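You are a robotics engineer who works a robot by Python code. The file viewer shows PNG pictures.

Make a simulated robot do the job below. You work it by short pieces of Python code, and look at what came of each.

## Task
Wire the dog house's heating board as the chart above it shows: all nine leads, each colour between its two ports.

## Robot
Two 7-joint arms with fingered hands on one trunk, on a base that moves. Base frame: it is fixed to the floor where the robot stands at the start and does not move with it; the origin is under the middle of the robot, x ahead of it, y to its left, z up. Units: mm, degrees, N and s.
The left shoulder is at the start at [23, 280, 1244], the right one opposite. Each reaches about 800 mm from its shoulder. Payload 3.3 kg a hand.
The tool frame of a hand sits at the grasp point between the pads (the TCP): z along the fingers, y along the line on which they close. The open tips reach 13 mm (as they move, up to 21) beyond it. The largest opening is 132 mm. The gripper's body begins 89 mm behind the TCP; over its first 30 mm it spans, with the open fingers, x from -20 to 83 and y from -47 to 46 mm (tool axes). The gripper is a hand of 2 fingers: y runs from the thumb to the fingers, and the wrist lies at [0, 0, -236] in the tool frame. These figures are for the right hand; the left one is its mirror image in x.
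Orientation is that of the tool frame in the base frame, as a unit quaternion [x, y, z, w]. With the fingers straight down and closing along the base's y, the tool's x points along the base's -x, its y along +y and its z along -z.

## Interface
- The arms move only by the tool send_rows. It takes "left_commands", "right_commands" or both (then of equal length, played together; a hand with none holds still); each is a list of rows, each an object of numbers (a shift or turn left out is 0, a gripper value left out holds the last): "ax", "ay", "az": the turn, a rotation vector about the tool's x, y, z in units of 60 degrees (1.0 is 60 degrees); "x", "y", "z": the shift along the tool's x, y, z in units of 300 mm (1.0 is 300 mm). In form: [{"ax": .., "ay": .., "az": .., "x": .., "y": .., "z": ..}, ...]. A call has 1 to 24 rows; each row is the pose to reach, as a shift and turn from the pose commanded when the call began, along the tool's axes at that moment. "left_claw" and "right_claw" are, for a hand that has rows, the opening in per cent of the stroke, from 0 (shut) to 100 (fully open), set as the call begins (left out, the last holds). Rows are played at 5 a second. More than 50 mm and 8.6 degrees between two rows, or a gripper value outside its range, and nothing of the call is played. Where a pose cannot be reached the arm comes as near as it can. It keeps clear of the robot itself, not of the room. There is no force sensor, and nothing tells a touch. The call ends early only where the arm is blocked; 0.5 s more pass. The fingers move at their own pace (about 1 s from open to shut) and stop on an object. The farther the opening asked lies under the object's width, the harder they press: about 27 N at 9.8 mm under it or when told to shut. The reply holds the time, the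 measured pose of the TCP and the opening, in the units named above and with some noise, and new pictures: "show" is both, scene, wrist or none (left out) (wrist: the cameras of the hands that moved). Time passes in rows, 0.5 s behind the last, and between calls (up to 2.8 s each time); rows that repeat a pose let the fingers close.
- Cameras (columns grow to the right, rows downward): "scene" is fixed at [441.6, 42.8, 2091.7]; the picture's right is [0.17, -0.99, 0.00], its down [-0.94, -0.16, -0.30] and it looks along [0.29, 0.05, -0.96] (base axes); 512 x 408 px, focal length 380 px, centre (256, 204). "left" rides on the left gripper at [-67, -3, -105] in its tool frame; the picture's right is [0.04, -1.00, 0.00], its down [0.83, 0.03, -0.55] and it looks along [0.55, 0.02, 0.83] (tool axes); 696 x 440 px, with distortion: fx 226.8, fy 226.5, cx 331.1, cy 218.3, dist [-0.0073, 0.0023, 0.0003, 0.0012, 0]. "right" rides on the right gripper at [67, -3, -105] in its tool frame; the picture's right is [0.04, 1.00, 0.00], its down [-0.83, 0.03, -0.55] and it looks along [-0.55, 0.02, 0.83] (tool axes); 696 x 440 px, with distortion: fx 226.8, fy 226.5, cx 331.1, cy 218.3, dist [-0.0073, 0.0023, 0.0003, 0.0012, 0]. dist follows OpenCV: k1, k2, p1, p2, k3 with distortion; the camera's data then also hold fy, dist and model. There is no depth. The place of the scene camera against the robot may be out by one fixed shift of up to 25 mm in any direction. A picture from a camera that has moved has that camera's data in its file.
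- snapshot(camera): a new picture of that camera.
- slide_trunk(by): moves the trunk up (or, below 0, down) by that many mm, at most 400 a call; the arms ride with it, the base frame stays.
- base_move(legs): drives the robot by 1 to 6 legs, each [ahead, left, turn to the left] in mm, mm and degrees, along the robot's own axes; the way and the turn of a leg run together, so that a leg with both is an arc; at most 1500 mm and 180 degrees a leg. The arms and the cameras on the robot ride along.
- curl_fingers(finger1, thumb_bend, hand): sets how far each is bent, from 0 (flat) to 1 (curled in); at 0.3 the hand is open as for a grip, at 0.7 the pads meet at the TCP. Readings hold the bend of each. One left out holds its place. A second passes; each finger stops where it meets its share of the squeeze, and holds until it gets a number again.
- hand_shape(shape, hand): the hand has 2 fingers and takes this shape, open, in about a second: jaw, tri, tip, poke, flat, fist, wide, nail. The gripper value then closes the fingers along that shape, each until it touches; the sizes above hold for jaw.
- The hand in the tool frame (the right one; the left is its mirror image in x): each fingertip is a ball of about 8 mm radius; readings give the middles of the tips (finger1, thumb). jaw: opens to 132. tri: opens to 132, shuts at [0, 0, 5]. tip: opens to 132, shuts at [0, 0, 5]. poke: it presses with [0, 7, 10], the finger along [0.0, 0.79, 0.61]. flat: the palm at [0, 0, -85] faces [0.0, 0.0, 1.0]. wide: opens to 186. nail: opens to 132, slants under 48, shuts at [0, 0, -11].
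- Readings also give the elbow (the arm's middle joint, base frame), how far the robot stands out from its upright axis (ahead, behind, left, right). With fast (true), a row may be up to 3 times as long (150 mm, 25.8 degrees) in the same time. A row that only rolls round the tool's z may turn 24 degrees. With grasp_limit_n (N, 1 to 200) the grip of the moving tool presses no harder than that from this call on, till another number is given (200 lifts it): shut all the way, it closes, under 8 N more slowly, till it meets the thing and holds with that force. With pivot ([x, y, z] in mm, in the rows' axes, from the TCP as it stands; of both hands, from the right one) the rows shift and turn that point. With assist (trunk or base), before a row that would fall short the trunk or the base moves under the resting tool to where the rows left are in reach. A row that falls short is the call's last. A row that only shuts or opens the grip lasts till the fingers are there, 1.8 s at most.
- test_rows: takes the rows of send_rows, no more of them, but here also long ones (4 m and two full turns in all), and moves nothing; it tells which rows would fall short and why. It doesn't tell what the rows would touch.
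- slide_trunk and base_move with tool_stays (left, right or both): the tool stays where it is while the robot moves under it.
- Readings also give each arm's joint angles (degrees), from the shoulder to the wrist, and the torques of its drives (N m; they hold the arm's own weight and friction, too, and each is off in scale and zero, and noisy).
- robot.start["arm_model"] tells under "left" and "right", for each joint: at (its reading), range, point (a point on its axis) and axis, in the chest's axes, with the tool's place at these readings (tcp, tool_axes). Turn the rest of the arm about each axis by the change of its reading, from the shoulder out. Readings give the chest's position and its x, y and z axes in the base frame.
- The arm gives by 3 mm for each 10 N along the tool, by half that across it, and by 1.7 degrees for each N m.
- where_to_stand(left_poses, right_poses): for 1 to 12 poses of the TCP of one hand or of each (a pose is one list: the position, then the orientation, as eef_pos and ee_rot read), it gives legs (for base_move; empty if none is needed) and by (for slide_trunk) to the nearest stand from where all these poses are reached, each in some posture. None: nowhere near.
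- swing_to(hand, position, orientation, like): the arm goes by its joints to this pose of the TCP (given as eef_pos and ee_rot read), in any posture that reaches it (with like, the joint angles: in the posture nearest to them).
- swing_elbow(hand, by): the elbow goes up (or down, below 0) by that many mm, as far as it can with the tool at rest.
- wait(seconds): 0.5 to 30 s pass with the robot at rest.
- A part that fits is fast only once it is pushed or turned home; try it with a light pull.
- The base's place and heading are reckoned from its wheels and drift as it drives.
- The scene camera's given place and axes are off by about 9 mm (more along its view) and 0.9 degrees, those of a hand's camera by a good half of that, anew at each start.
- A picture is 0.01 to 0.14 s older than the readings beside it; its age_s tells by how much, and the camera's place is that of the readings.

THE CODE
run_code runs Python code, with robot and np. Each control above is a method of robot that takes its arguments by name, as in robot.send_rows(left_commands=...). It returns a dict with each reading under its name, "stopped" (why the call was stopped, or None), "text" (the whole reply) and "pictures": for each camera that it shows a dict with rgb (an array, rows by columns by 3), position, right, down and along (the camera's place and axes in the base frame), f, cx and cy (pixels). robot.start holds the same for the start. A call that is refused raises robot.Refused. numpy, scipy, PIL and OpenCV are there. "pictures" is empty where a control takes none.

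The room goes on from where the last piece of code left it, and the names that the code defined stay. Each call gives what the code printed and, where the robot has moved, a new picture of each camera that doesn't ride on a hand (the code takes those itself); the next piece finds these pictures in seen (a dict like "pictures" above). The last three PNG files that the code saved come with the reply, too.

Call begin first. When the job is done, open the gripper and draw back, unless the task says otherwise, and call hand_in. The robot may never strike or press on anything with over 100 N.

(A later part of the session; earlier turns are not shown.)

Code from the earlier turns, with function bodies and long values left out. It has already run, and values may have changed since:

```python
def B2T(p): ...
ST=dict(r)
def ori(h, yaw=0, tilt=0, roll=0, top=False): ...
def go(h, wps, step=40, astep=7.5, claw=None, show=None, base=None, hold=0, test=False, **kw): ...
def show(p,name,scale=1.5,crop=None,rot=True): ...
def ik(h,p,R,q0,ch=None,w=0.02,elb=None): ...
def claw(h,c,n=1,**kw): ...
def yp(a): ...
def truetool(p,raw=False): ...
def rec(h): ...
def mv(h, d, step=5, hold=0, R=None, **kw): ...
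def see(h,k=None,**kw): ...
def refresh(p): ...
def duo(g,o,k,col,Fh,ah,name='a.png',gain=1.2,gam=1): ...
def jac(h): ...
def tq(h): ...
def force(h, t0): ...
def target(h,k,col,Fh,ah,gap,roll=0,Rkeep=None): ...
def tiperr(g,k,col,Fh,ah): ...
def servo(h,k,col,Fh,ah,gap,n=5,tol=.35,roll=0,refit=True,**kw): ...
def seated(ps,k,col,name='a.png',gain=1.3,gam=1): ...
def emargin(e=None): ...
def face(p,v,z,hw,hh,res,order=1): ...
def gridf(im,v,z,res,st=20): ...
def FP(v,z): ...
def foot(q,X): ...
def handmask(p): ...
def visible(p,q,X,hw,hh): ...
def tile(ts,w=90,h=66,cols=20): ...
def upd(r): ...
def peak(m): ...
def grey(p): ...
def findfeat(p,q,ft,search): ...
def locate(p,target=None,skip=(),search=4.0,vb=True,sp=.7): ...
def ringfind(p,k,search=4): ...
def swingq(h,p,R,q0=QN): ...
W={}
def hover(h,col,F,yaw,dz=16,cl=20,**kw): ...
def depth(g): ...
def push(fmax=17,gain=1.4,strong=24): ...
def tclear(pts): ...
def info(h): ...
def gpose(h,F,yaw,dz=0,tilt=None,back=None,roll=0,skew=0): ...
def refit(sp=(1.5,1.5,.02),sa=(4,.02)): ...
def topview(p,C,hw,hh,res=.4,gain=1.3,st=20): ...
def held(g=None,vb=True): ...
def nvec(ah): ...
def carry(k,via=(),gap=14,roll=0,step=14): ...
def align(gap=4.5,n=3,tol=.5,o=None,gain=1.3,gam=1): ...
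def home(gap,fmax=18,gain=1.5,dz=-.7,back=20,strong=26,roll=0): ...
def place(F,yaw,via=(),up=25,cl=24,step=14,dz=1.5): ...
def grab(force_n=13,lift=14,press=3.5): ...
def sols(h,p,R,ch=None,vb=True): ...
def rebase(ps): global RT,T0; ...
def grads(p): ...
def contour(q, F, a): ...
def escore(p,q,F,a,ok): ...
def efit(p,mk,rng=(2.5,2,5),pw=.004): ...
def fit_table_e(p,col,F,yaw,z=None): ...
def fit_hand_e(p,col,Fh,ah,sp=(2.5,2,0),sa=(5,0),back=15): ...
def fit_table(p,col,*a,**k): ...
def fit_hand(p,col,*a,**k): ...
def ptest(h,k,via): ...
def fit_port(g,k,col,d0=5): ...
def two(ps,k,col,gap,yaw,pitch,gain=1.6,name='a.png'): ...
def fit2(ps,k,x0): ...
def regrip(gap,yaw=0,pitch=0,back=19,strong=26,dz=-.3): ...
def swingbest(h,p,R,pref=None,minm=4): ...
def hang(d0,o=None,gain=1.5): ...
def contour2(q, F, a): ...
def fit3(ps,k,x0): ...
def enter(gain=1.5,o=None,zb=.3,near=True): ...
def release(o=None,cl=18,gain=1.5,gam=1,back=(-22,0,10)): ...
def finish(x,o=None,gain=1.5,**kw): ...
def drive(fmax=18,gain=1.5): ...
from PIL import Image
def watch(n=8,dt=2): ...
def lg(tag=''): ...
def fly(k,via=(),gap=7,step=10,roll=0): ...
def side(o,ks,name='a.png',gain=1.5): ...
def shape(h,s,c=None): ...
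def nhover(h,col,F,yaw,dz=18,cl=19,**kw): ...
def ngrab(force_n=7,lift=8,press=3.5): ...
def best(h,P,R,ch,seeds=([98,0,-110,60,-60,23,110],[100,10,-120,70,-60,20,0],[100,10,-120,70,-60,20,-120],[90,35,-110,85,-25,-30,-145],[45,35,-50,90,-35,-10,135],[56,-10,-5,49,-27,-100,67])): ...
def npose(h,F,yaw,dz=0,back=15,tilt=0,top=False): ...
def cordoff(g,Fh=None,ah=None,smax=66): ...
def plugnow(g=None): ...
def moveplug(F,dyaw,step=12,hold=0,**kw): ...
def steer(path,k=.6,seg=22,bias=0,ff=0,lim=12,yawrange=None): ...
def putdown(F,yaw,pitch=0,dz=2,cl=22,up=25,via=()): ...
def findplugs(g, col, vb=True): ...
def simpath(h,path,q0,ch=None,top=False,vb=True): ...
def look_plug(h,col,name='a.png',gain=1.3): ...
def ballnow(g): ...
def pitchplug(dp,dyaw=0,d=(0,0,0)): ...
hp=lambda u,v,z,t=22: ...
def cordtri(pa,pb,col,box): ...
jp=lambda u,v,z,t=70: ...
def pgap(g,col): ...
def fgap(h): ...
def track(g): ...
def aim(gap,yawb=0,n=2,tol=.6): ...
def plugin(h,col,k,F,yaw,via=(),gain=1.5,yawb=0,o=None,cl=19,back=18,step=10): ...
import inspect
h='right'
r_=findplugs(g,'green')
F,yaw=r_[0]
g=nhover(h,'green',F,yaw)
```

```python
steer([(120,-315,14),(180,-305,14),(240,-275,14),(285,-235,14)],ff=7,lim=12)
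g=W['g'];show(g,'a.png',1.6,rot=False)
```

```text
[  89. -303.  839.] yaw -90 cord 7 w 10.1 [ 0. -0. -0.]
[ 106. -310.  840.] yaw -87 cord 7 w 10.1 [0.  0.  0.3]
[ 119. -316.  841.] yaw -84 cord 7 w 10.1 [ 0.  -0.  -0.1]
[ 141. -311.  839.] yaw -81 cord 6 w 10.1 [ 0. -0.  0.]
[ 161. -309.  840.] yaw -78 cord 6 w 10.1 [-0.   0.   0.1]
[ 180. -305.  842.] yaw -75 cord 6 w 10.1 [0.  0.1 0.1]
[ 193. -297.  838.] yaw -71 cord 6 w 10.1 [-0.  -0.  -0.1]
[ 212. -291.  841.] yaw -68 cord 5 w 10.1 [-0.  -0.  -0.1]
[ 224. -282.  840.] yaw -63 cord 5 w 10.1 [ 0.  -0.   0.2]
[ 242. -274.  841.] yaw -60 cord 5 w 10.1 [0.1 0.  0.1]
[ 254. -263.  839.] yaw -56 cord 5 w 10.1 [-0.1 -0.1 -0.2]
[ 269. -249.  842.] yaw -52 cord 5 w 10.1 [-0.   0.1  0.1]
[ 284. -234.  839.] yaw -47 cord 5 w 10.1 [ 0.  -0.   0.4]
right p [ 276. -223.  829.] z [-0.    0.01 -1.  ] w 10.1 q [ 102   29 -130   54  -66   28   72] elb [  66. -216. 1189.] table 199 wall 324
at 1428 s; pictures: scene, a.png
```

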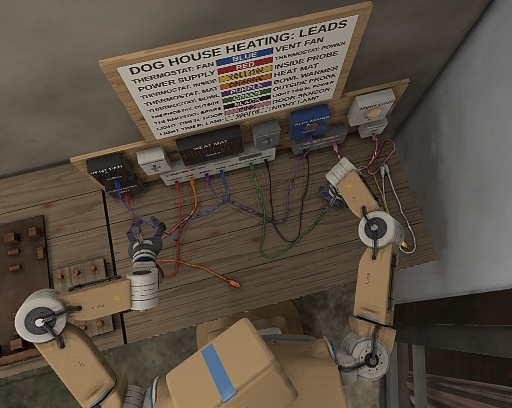

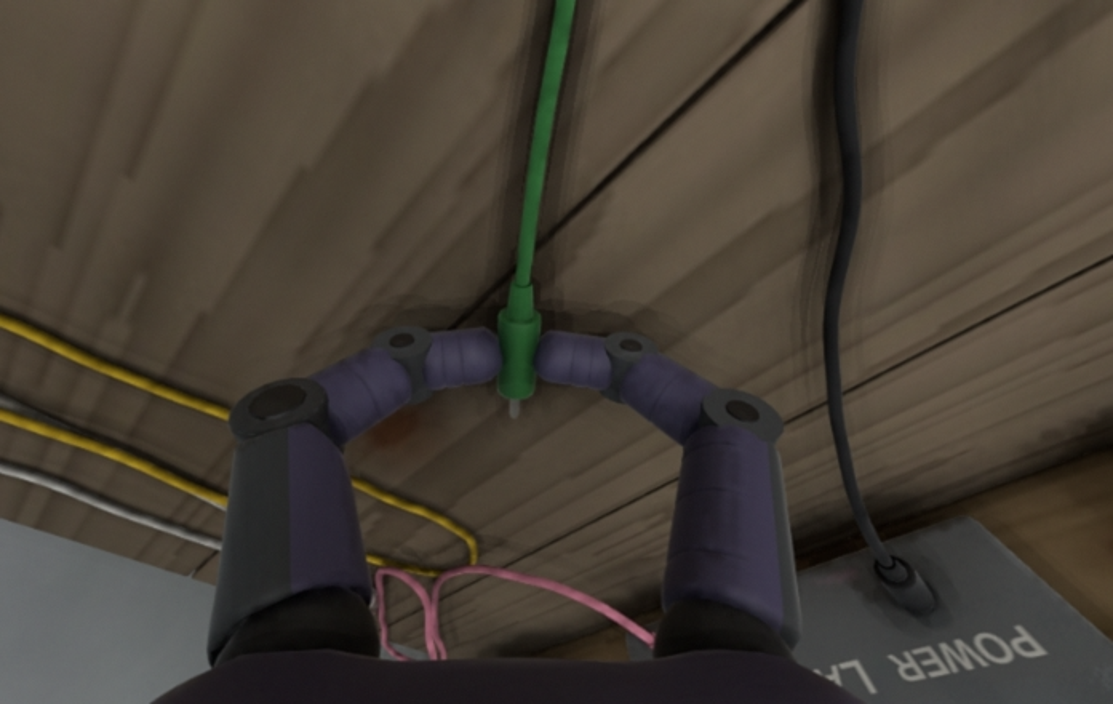

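```python
steer([(320,-200,14)],ff=10,lim=13)
for y in (-40,-30,-20,-10):
    q,e,pts,m=ik('right',*gpose('right',(335,-215,0),y,0),np.array([40,20,-55,95,10,-55,130.]),w=.03);print(y,q.round(0),round(e,1),round(m),pts[3].round(0),round(tclear(pts)))
g=W['g'];show(g,'a.png',1.6,rot=False)
```

```text
[ 298. -221.  839.] yaw -40 cord 5 w 10.1 [0.1 0.1 0. ]
[ 308. -212.  840.] yaw -33 cord 5 w 10.1 [0.  0.  0.1]
[ 318. -200.  841.] yaw -26 cord 5 w 10.1 [-0.1 -0.   0. ]
right p [ 306. -193.  830.] z [-0.  0. -1.] w 10.1 q [  99   18 -136   39  -64   37   51] elb [  89. -164. 1177.] table 201 wall 386
-40 [ 18.   3. -29.  85.  67. -30.  87.] 0.1 17 [-88. -95. 889.] 20
-30 [ 15.  19. -38.  94.  60. -40.  99.] 0.0 24 [-110. -170.  894.] 9
-20 [ 13.  35. -43. 100.  47. -42. 117.] 0.0 37 [-126. -240.  921.] 11
-10 [  8.  43. -36. 102.  27. -34. 130.] 0.0 42 [-150. -275.  942.] 24
at 1431 s; pictures: scene, a.png
```

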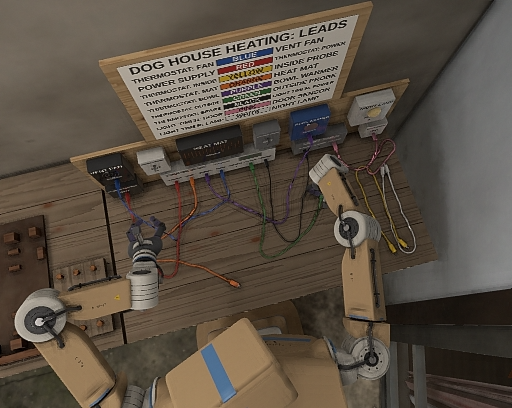

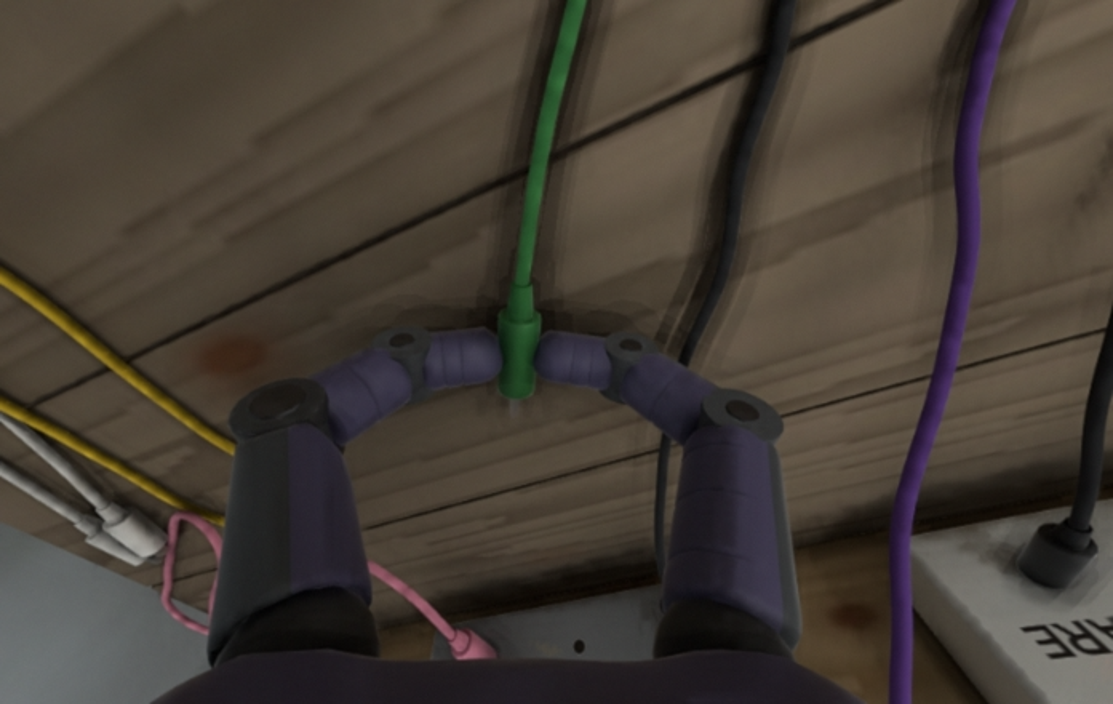

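```python
for (u,v,y) in [(325,-205,-22),(345,-215,-15),(365,-225,-15)]:
    print(u,v,y);sols('right',*gpose('right',(u,v,0),y,0))
print('outprobe');P,R=target('right','outprobe','green',np.array([5,0,21]),np.array([.31,0,.95]),0);sols('right',P,R);print(P)
```

```text
325 -205 -22
   [  92.   27. -147.  103.  -39.  -83.  -85.] elb [  73. -214. 1139.] margin 0 table 35 wall 329
   [  3.  14. -18. 103.  38. -34.  95.] elb [-161. -149.  878.] margin 37 table 14 wall 303
   [  91.   22. -146.  100.  -61.  -81.  -62.] elb [  82. -189. 1132.] margin 1 table 35 wall 357
   [ 21.  38. -59. 100.  60. -47. 118.] elb [-103. -249.  934.] margin 24 table 6 wall 225
345 -215 -15
   [  3.  19. -12. 101.  20. -33. 106.] elb [-160. -180.  887.] margin 42 table 18 wall 272
   [ 31.  50. -72.  99.  46. -46. 142.] elb [ -88. -295.  984.] margin 30 table 20 wall 185
   [  3.   6.   3. 101.   9. -31.  94.] elb [-161. -119.  874.] margin 29 table 15 wall 333
365 -225 -15
   [  80.   45. -142.   94.   44.  -60. -172.] elb [  13. -287. 1095.] margin 0 table 35 wall 233
   [  7.  21. -13.  96.  18. -32. 109.] elb [-141. -187.  892.] margin 44 table 20 wall 272
   [ 30.  48. -66.  94.  38. -43. 144.] elb [ -85. -291.  980.] margin 28 table 24 wall 190
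   [  7.   6.   4.  96.   7. -30.  95.] elb [-141. -124.  877.] margin 29 table 15 wall 336
outprobe
   [  99.   31. -118.   93.  -15.  -53. -144.] elb [  68. -223. 1183.] margin 28 table 192 wall 317
   [ 41.  18. -35.  94.   8. -56. 120.] elb [   3. -166.  958.] margin 41 table 83 wall 349
   [ 36.   6. -22.  94.  13. -55. 100.] elb [  -8. -115.  936.] margin 29 table 61 wall 396
   [ 110.   23. -135.   93.  -16.  -51. -126.] elb [  76. -191. 1228.] margin 12 table 192 wall 353
   [ 50.  27. -50.  94.   2. -57. 143.] elb [  18. -209.  998.] margin 29 table 123 wall 312
[442.69 -38.73 986.17]
at 1431 s; pictures: none, as the robot has not moved
```

```python
pitchplug(18)
putdown((355,-208),-15,pitch=18,dz=5,up=30,cl=20)
g=see(h,vb=False);r_=findplugs(g,'green');show(g,'a.png',1.6,rot=False)
```

```text
[-0.36 -0.01  0.29]
right p [ 306. -193.  830.] z [ 0.27 -0.13 -0.95] w 9.9 q [ 101   36 -117   78  -63   -5   66] elb [  54. -244. 1188.] table 190 wall 291
right p [ 343. -204.  820.] z [ 0.3  -0.08 -0.95] w 9.9 q [  99   32 -120   64  -56    3   48] elb [  63. -229. 1179.] table 181 wall 310
  held t=1435 w=9.9 [-0.5   0.   -0.09] [[-0.6, 10.6, -12.8], [0.8, -13.7, -12.0]]
green [ 356.4 -210.8  826.1] -23.2 res 0.15 122
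at 1437 s; pictures: scene, a.png
```

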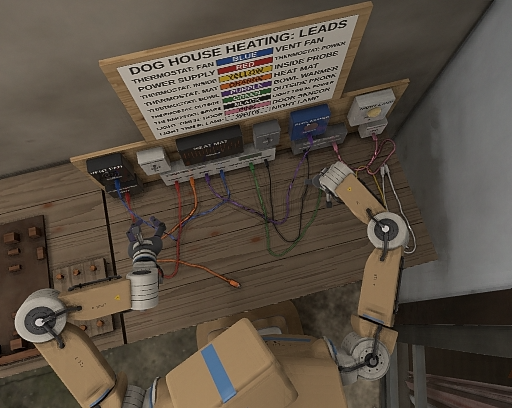

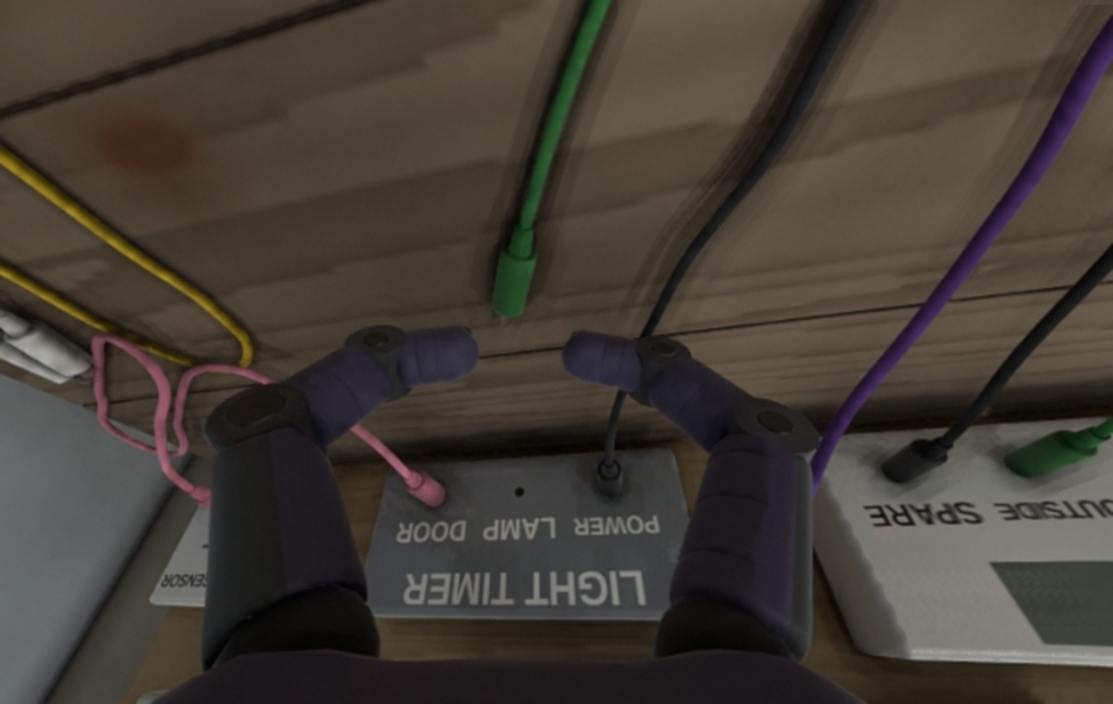

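```python
F,yaw=r_[0]
mv(h,[-70,-30,90],step=25)
shape(h,'jaw',40)
p,R=gpose(h,F,yaw,125);swingq(h,p+np.array([-50,-10,0]),R,[20,35,-45,98,40,-42,120])
go(h,gpose(h,F,yaw,95),step=20);info(h)
g=see(h,vb=False);r_=findplugs(g,'green');show(g,'a.png',1.6)
```

```text
plan [ 13.  16. -21. 125.  63. -57.  65.] 0.1 [-114. -160.  888.] 19
right p [ 284. -212.  953.] z [ 0.88 -0.37 -0.31] w 51.9 q [ 24  36 -47 125  84 -62  76] elb [ -85. -244.  938.] table 76 wall 237
right p [ 336. -201.  925.] z [ 0.87 -0.38 -0.31] w 51.9 q [ 24  31 -42 110  60 -58  97] elb [ -76. -223.  930.] table 65 wall 261
green [ 356.  -210.7  826.1] -22.7 res 0.11 110
at 1446 s; pictures: scene, a.png
```

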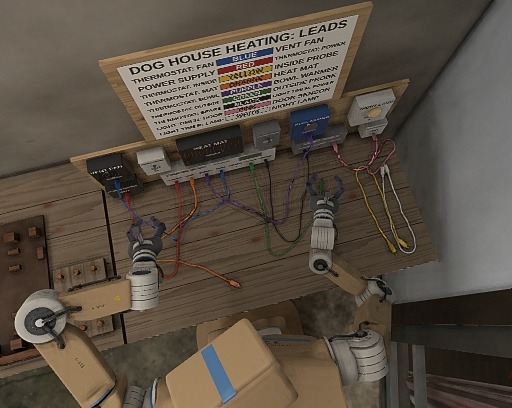

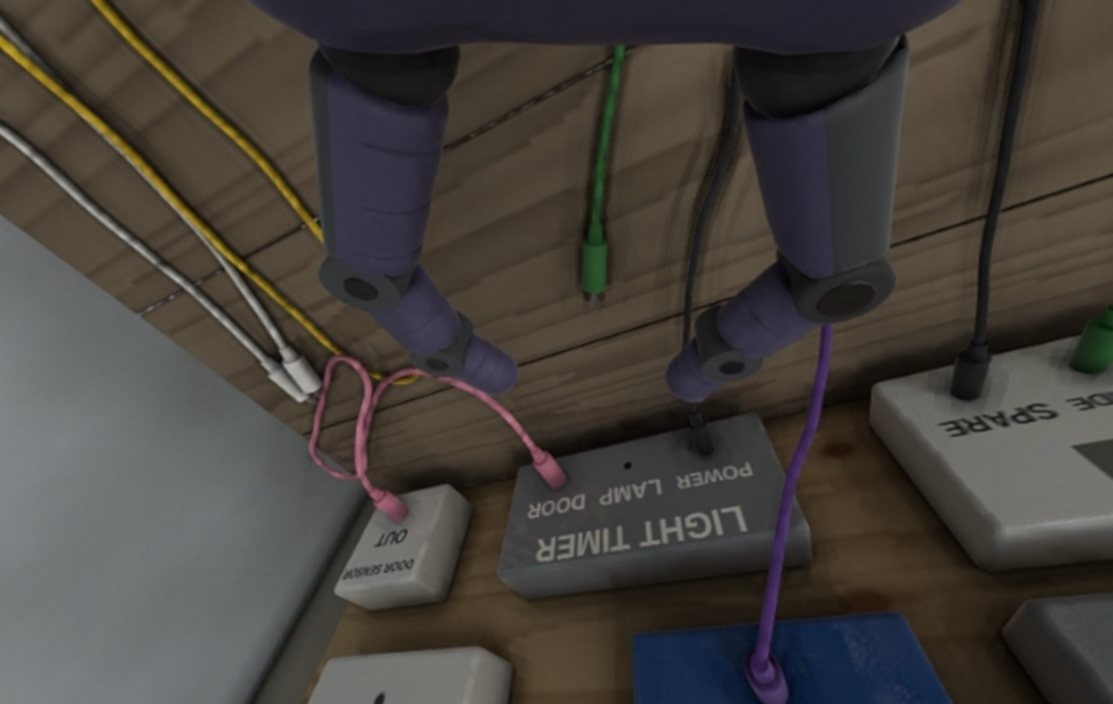

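```python
F,yaw=r_[0]
for sk in (0,6):
  for tl in (72,68):
    q,e,pts,m=ik(h,*gpose(h,F,yaw,0,tilt=tl,skew=sk),np.array(ST['right_joint angles']),w=.05);print(sk,tl,q.round(0),round(m),round(tclear(pts)),[p.round(0).tolist() for p in pts[3:7]])
```

```text
0 72 [ 17.  28. -42.  94.  48. -42. 113.] 36 10 [[-106.0, -213.0, 910.0], [61.0, -107.0, 878.0], [127.0, -115.0, 903.0], [175.0, -135.0, 886.0]]
0 68 [ 17.  28. -39.  97.  44. -48. 112.] 40 24 [[-104.0, -214.0, 911.0], [67.0, -111.0, 892.0], [132.0, -117.0, 919.0], [179.0, -137.0, 898.0]]
6 72 [ 15.  33. -39.  97.  37. -39. 120.] 47 15 [[-120.0, -238.0, 919.0], [51.0, -141.0, 883.0], [119.0, -137.0, 903.0], [169.0, -152.0, 886.0]]
6 68 [ 14.  33. -34.  99.  31. -45. 120.] 45 30 [[-120.0, -236.0, 918.0], [57.0, -145.0, 898.0], [124.0, -139.0, 919.0], [173.0, -154.0, 898.0]]
at 1446 s; pictures: none, as the robot has not moved
```

```python
TILT=70
via=[((335,-195,900),ori(h,-20,TILT,top=True)),((340,-150,985),ori(h,-12,TILT,top=True)),((375,-60,990),ori(h,-2,TILT,top=True))]
x=plugin(h,'green','outprobe',F,yaw,via=via,gain=1.5);print(x)
```

```text
right p [ 335. -199.  844.] z [ 0.87 -0.36 -0.34] w 25.4 q [ 18  30 -40  99  47 -47 112] elb [-107. -218.  920.] table 30 wall 254
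plug [ 356.38 -210.65  826.1 ] -22.8 res 0.14 n 7
every row is in reach
plug [ 356.19 -211.    826.1 ] -23.0 res 0.14 n 5
touch 5 [-0.07  0.74 -5.29] ball height 8.3 n 0 roll -0.1
held [ 4.53 -1.25 24.28] [0.34 0.01 0.94] w 9.4 ball 8.1 res 0.12 [ 0.05 -1.79 -5.53]
  held t=1455 w=9.8 [ 0.07  0.78 -2.22] [[0.2, 11.8, 4.5], [-0.9, -14.4, 4.5]]
[ 0.67 -0.09 -0.3 ] gap 18.3/18.0 cord 8
[ 0.37  0.08 -0.09] gap 18.2/18.0 cord 7
[ 0.06 -0.34  1.99] gap 18.5/18.0 cord 2
right p [430. -38. 988.] z [ 0.94  0.   -0.34] w 8.6 q [ 37  11 -26  98  10 -60 108] elb [ -10. -137.  937.] table 64 wall 374
 arrived [ 0.46 -0.01 -0.25] gap px 18.1
 aim [-5.93  1.58  0.16] [-0.02 -0.34] 20
 aim [-6.19  0.46 -0.22] [-0.06  0.1 ] 18
18.017742156982422 17.994037628173828 2.1160839381587255
 near [-1.32 -0.63 -0.71]
 f [-0.03 -0.19 -0.12] hand [ 1.1  -0.76 -0.08] plug [ 1.09 -0.72  0.21] slip -0.0 yaw -0.1 lost 0.6
 f [-2.44 -0.25  0.65] hand [ 3.47 -0.57 -0.48] plug [ 2.9   0.21 -0.2 ] slip -0.6 yaw -1.2 lost 1.0
 f [ 1.14 -0.18  0.2 ] hand [5.14 0.56 0.31] plug [3.84 0.23 0.59] slip -1.3 yaw 0.8 lost 2.2
 f [ 3.35 -0.25 -0.06] hand [ 6.52  0.27 -0.53] plug [ 4.83  0.24 -0.25] slip -1.7 yaw 0.1 lost 3.5
 f [ 0.22 -0.32  0.91] hand [ 9.73  0.84 -0.19] plug [7.64 0.3  0.1 ] slip -2.1 yaw 1.0 lost 2.8
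hang gap,yaw,pitch [ 6.76 -1.89  2.34  0.1  -0.04] -2.05
[ 6.76 -1.89  2.34  0.1  -0.04]
at 1471 s; pictures: scene, a.png, c.png, b.png
```

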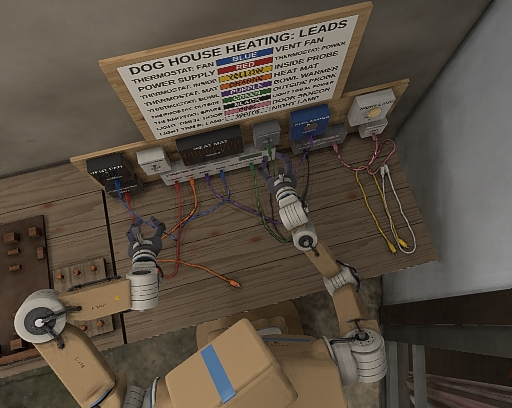

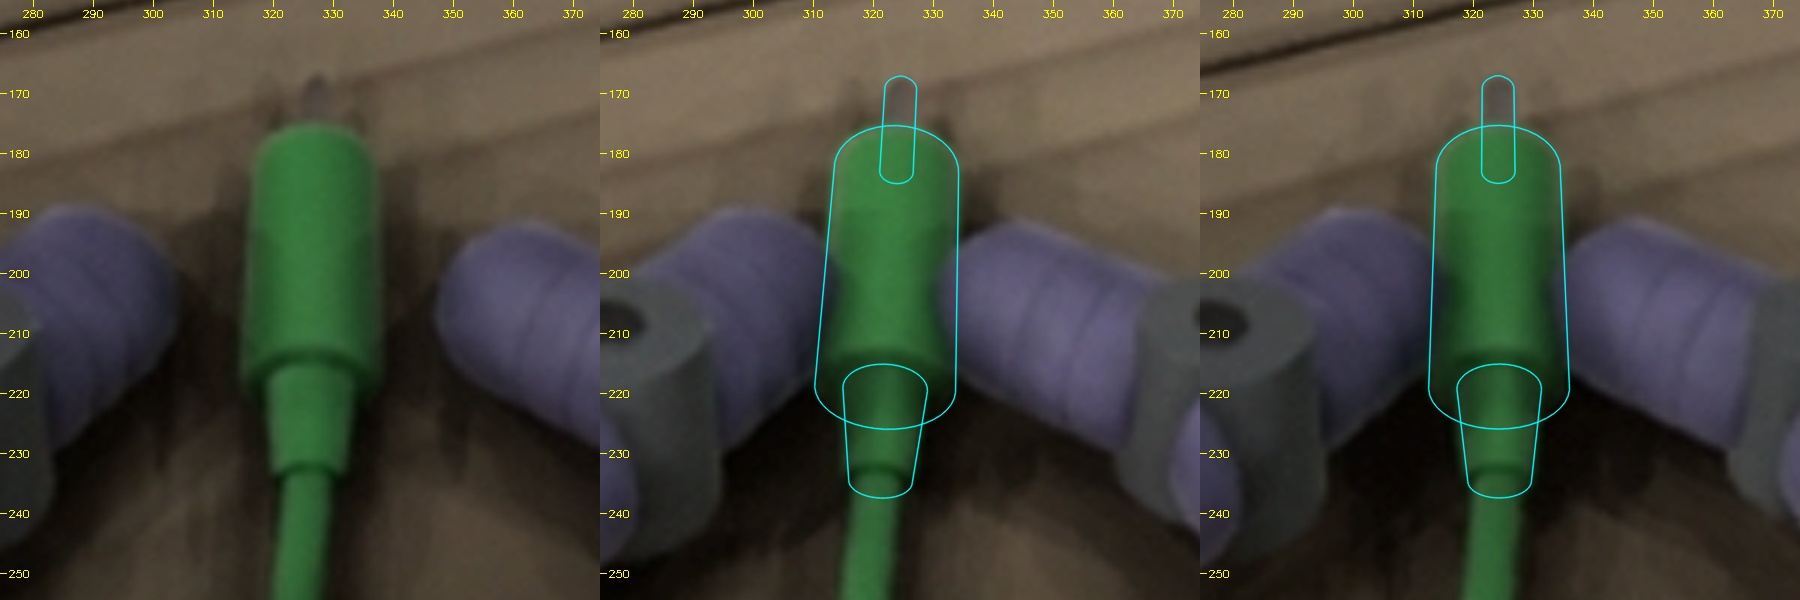

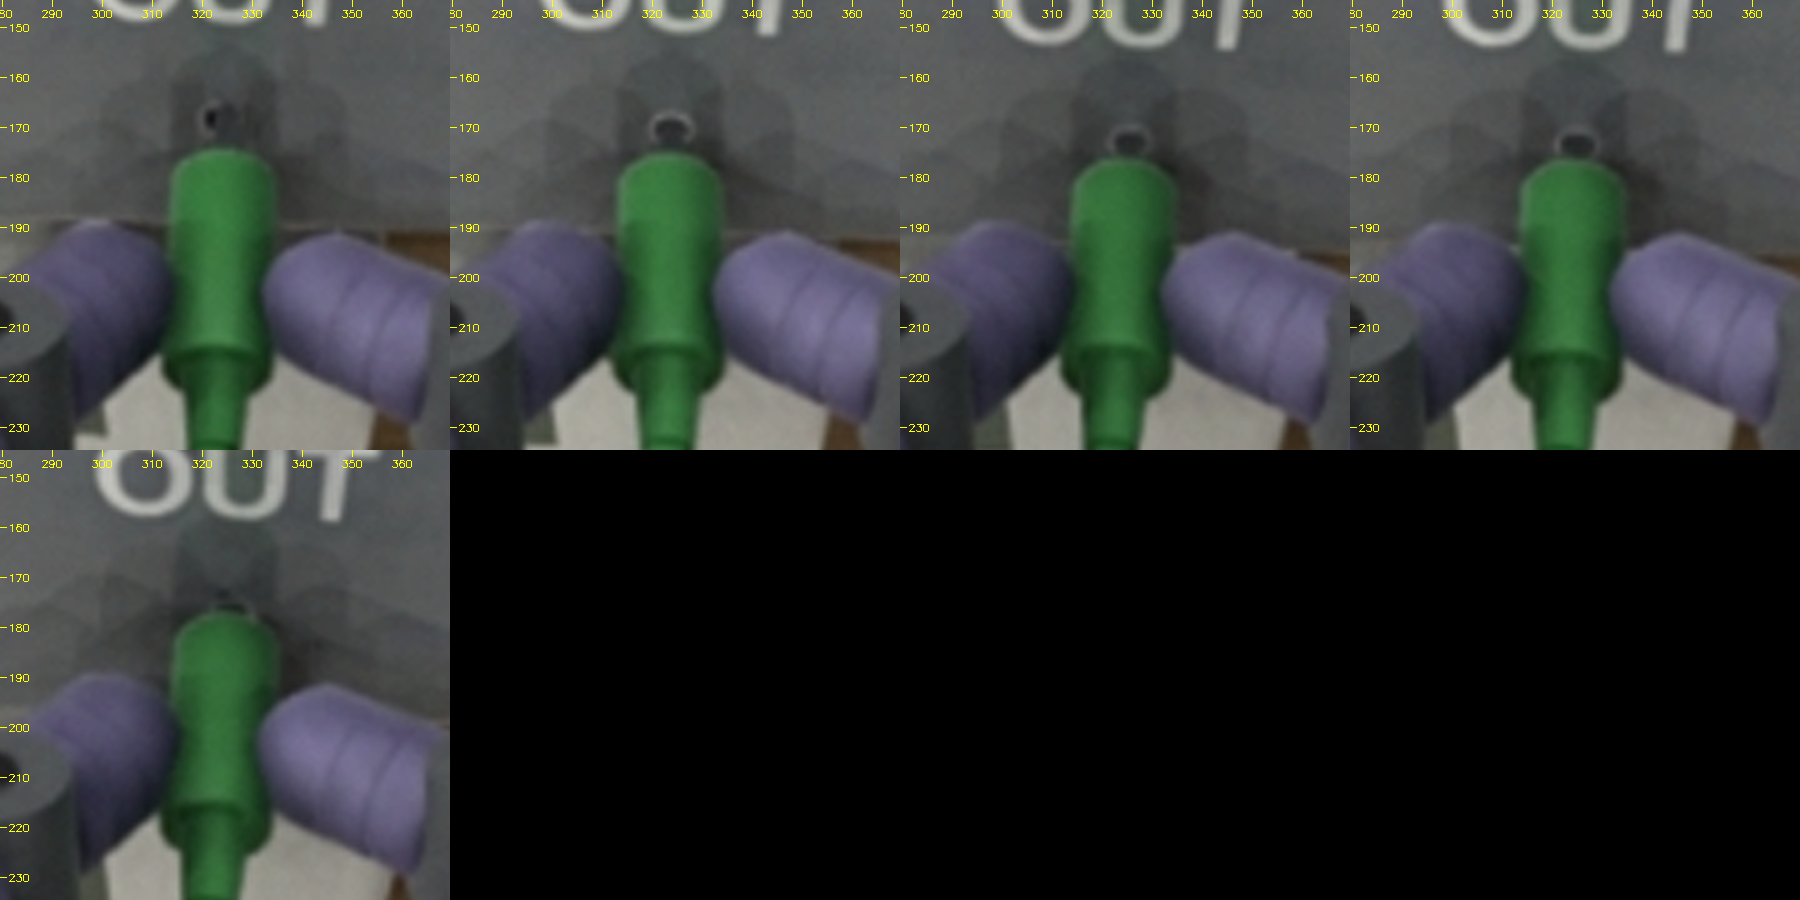

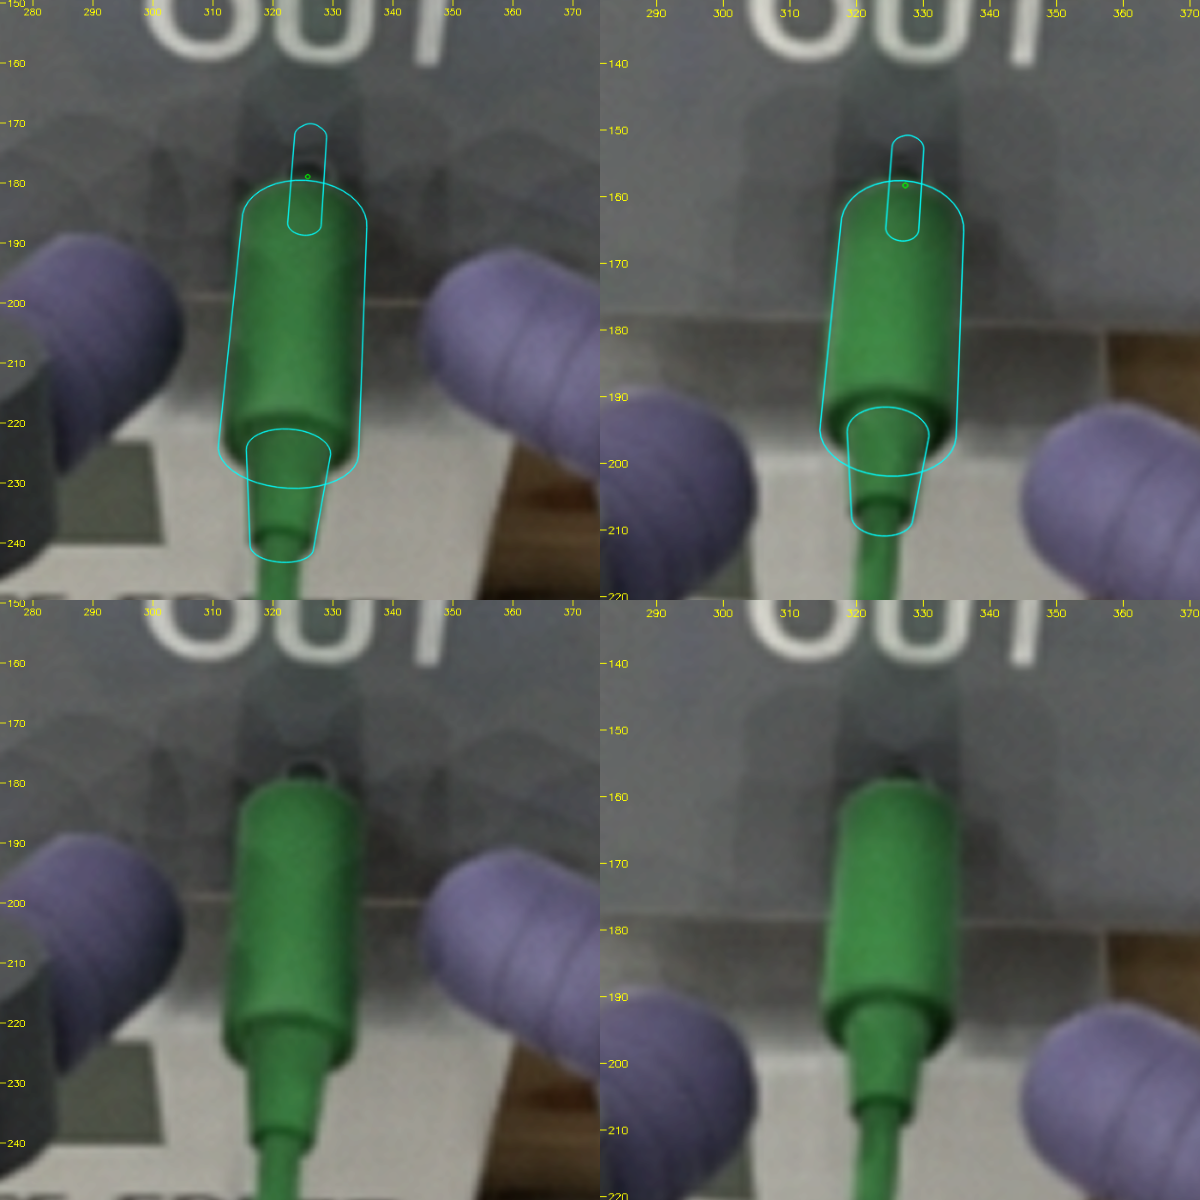

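```python
ok=finish(x,None,1.5,back=20,tilt=66);print(ok)
```

```text
regrip off [-0.35 -0.82  0.84] 14
closed [-3.26 -0.44  0.49] 7.4
levelled (array([6.57, 0.49, 0.19]), array([-0.07,  0.47])) [-4.34  0.42  0.19]
 f [3.62 0.01 0.28] hand [-6.29  0.19  0.41] plug gap 6.9 slip -0.6
 f [ 8.4  -0.51  0.2 ] hand [-5.76  0.1   0.29] plug gap 6.6 slip -0.8
 f [10.65 -0.31  0.12] hand [-3.74  0.41  0.67] plug gap 5.0 slip -1.2
 f [6.39 0.1  0.63] hand [0.53 0.76 0.69] plug gap 0.5 slip -1.0
 f [11.46  0.15 -0.67] hand [1.02 0.77 0.76] plug gap 0.2 slip -1.3
 f [15.99  0.21 -0.44] hand [1.64 0.97 0.87] plug gap 0.0 slip -1.7
 f [21.   -1.21 -1.21] hand [2.16 0.81 0.78] plug gap -0.1 slip -2.1
unloaded 10.4 [ 2.91 -1.91 -0.93]
hang gap,yaw,pitch [ 0.61  0.43 -0.17  0.02 -0.04] -1.96
True
at 1483 s; pictures: scene, a.png, b.png
```

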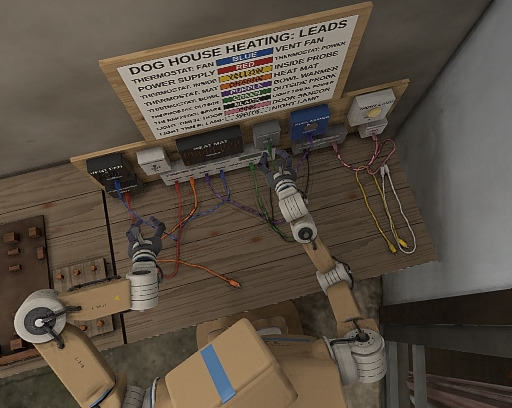

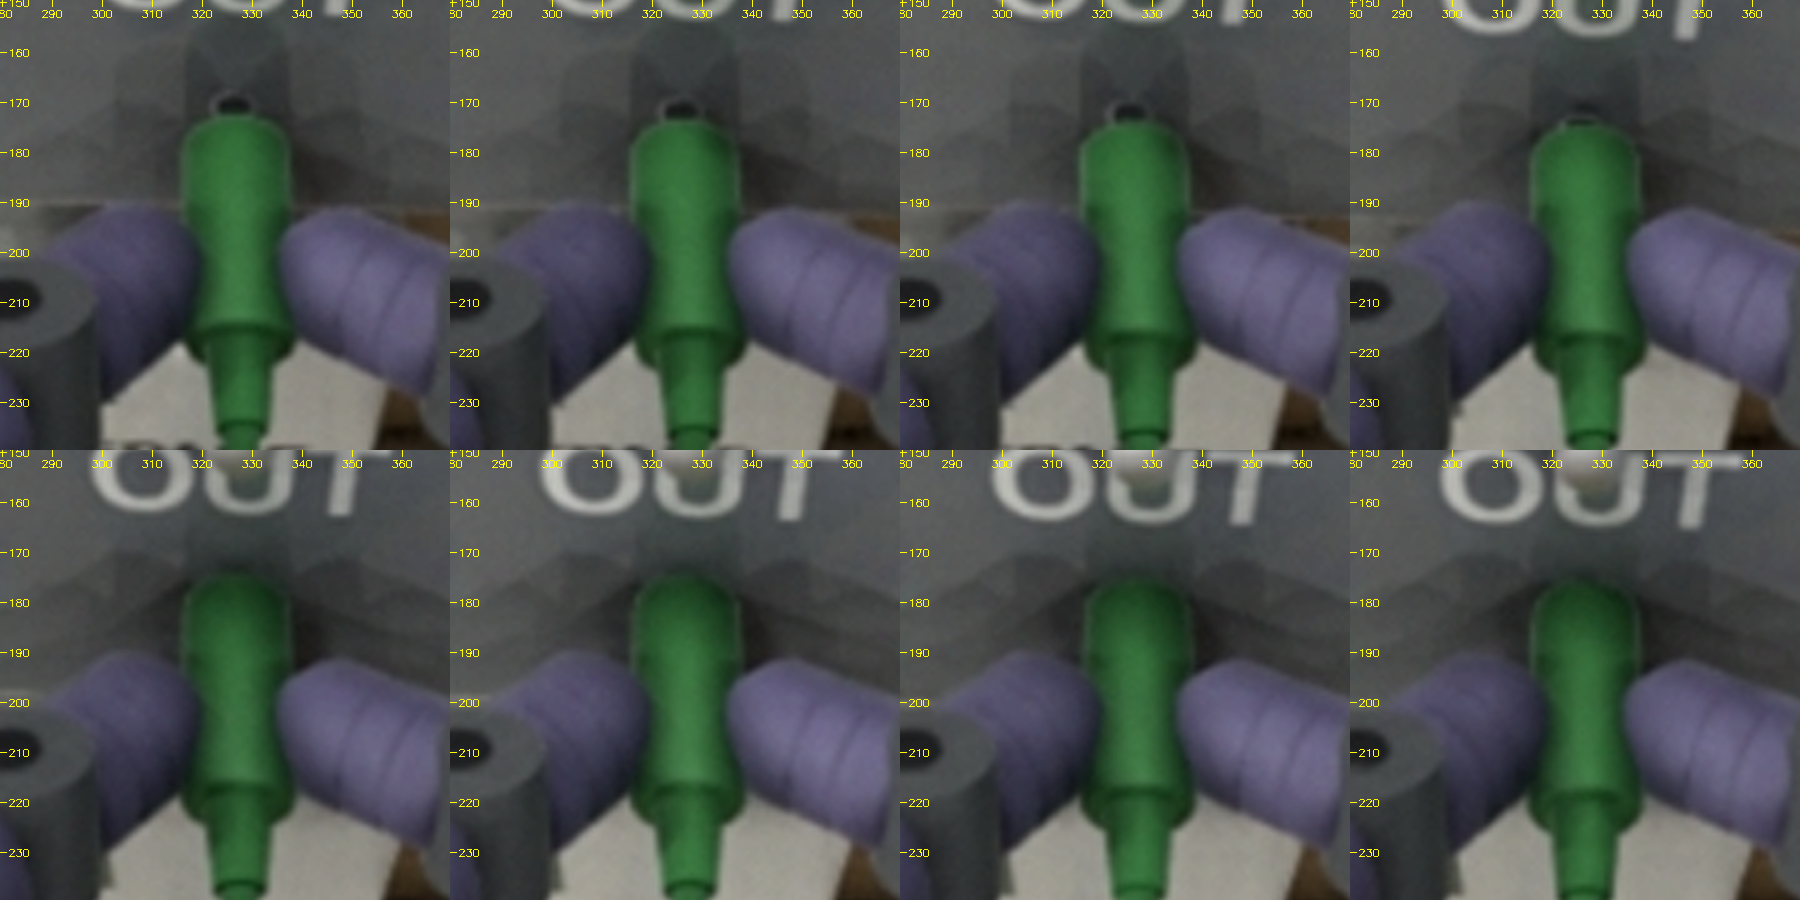

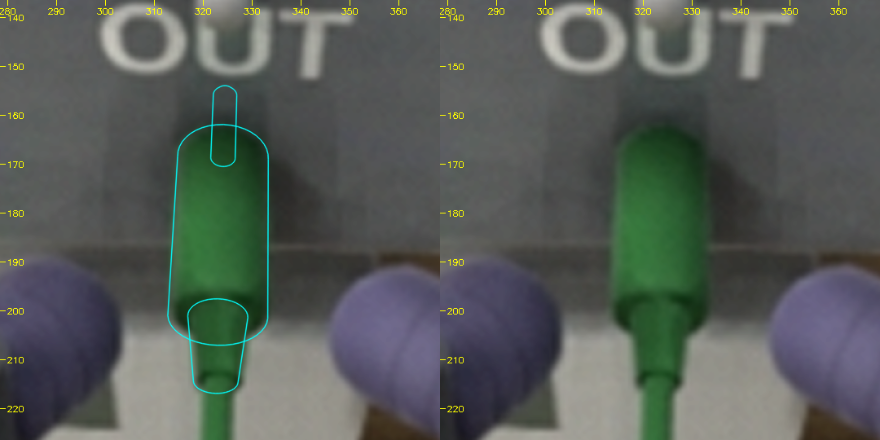

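```python
mv(h,[-35,0,45],step=15);mv(h,[-110,-40,10],step=25);info(h)
shape(h,'nail',19)
swingq(h,(190,-330,990),ori(h,-90,0),[125,62,-128,105,-75,5,117])
g=see(h,vb=False);show(g,'a.png',2,rot=False);r_=findplugs(g,'yellow')
Image.fromarray(topview(g,(230,-330),200,260,res=.5,st=50)).save('b.png')
```

```text
right p [ 289.  -80. 1051.] z [ 0.91  0.   -0.41] w 23.4 q [ 26   4  -6 136   3 -94  94] elb [ -49. -107.  909.] table 35 wall 388
plan [ 134.   43. -145.   67.  -80.   36.  100.] 0.1 [ -17. -283. 1294.] 2
right p [ 190. -330.  990.] z [ 0.    0.01 -1.  ] w 24.6 q [ 134   45 -143   68  -83   34  100] elb [ -22. -287. 1293.] table 346 wall 219
yellow [  48.7 -371.2  826.1] -168.9 res 0.19 153
yellow [  56.9 -414.6  826.1] -153.9 res 0.19 117
at 1493 s; pictures: scene, a.png, b.png
```

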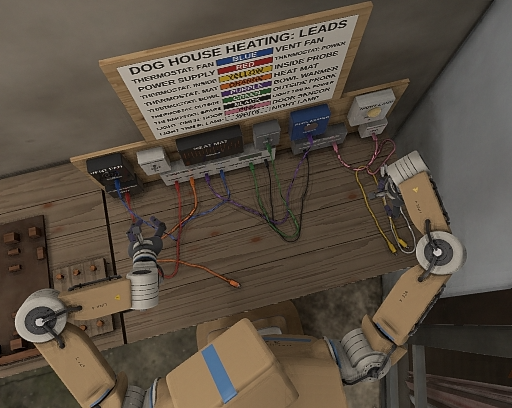

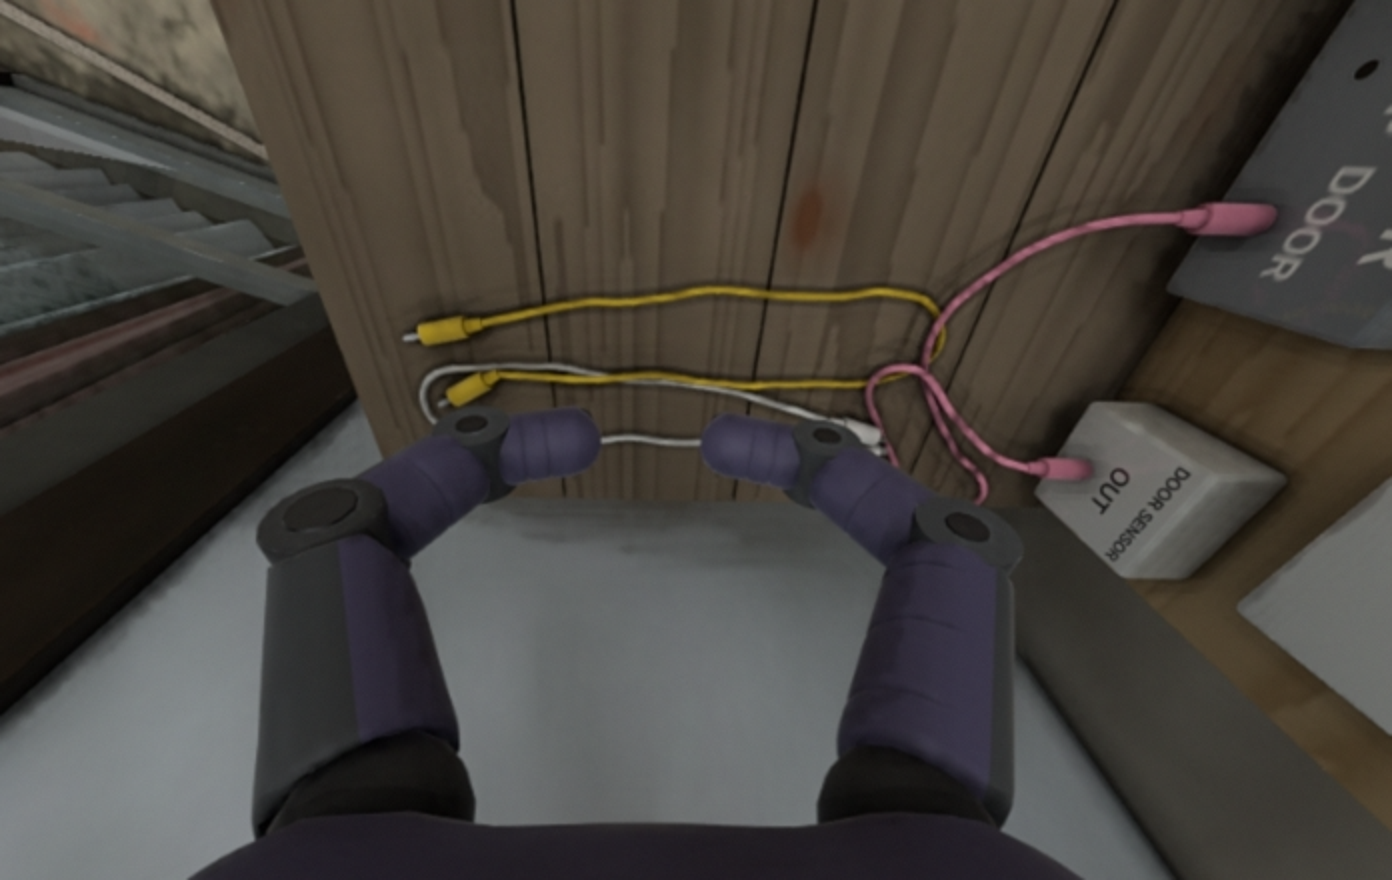

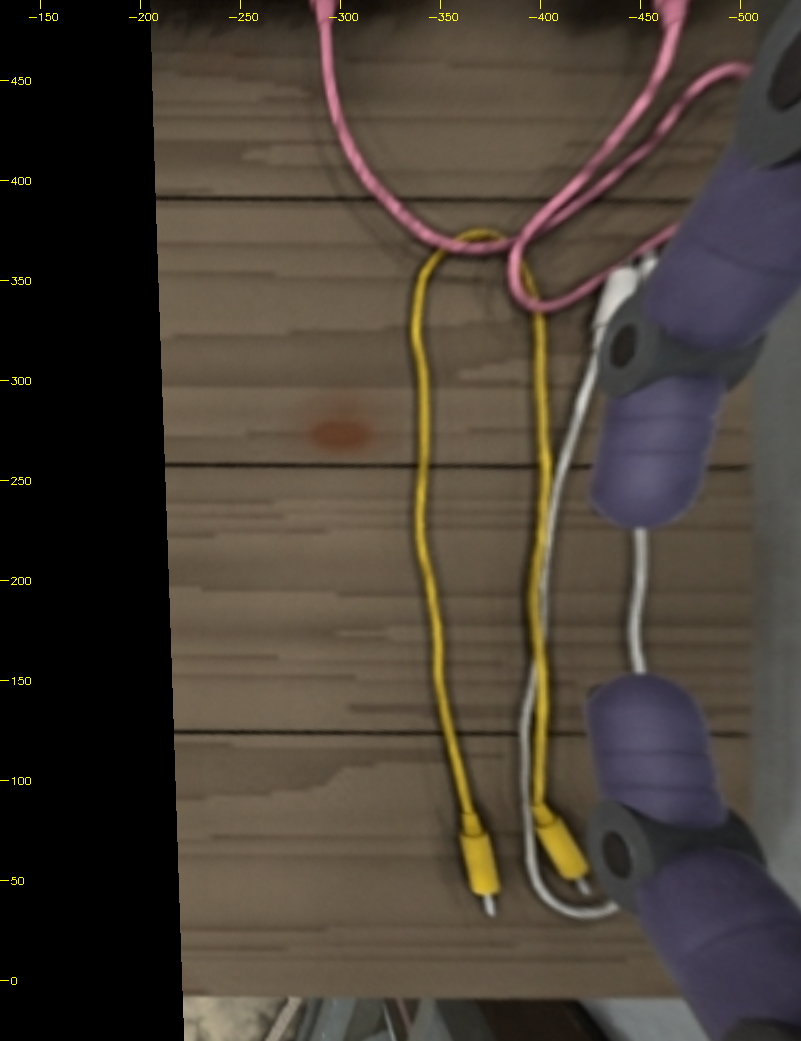

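```python
simpath(h,[(48,-372,0,-169),(40,-320,15,-190),(45,-250,15,-208),(60,-150,15,-225),(70,-50,15,-238),(75,50,15,-250),(80,120,15,-260)],[115,70,-128,110,-70,0,20],top=True)
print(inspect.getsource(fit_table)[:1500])
```

```text
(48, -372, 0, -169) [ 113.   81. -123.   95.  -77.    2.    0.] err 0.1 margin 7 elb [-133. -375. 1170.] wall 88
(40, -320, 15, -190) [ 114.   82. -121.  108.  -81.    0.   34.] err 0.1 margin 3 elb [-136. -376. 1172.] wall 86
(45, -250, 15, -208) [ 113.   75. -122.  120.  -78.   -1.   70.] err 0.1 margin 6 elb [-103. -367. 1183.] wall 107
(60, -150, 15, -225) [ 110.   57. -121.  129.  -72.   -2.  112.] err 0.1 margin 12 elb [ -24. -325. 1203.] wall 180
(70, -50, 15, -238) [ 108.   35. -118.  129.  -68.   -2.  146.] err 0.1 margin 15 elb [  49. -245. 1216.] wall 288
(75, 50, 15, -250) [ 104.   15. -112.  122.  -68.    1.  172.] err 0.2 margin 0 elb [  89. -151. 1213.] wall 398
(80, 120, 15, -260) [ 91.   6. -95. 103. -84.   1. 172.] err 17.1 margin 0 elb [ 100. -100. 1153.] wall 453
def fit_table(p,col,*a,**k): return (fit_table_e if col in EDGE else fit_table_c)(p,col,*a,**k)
at 1493 s; pictures: none, as the robot has not moved
```

```python
F,yaw=r_[0]
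claw(h,15,3,grasp_limit_n=13)
r=go(h,npose(h,F,yaw,70,top=True),step=25,astep=7);info(h)
g=see(h,vb=False);r_=findplugs(g,'yellow');F,yaw=min(r_,key=lambda t:abs(t[0][1]+372))
g=nhover(h,'yellow',F,yaw,cl=15,top=True)
```

```text
SHORT: right hand out of reach, approached as far as the arm can: row 15 (row 15: joint 3, 5 at its end (1 is at the shoulder); short by 12.0 mm and 7.0 degrees)
right p [  74. -366.  893.] z [ 0. -0. -1.] w 19.0 q [ 146   76 -148   97  -84   10    9] elb [-129. -367. 1215.] table 263 wall 97
yellow [  50.4 -372.9  826.1] -167.5 res 0.21 102
yellow [  58.3 -416.4  826.1] -152.1 res 0.23 128
right p [  63. -371.  838.] z [-0. -0. -1.] w 19.0 q [ 133   80 -142   97  -78    5    0] elb [-131. -369. 1187.] table 206 wall 94
plug [  50.41 -373.12  826.1 ] -167.3 res 0.26 n 0
Traceback (most recent call last):
  File "code215", line 5, in <module>
    g=nhover(h,'yellow',F,yaw,cl=15,top=True)
  File "code117", line 12, in nhover
    return look_plug(h,col)
  File "code135", line 7, in look_plug
    if bad:raise RuntimeError('doubtful fit')
           ^^^^^^^^^^^^^^^^^^^^^^^^^^^^^^^^^^
RuntimeError: doubtful fit
at 1499 s; pictures: scene, a.png
```

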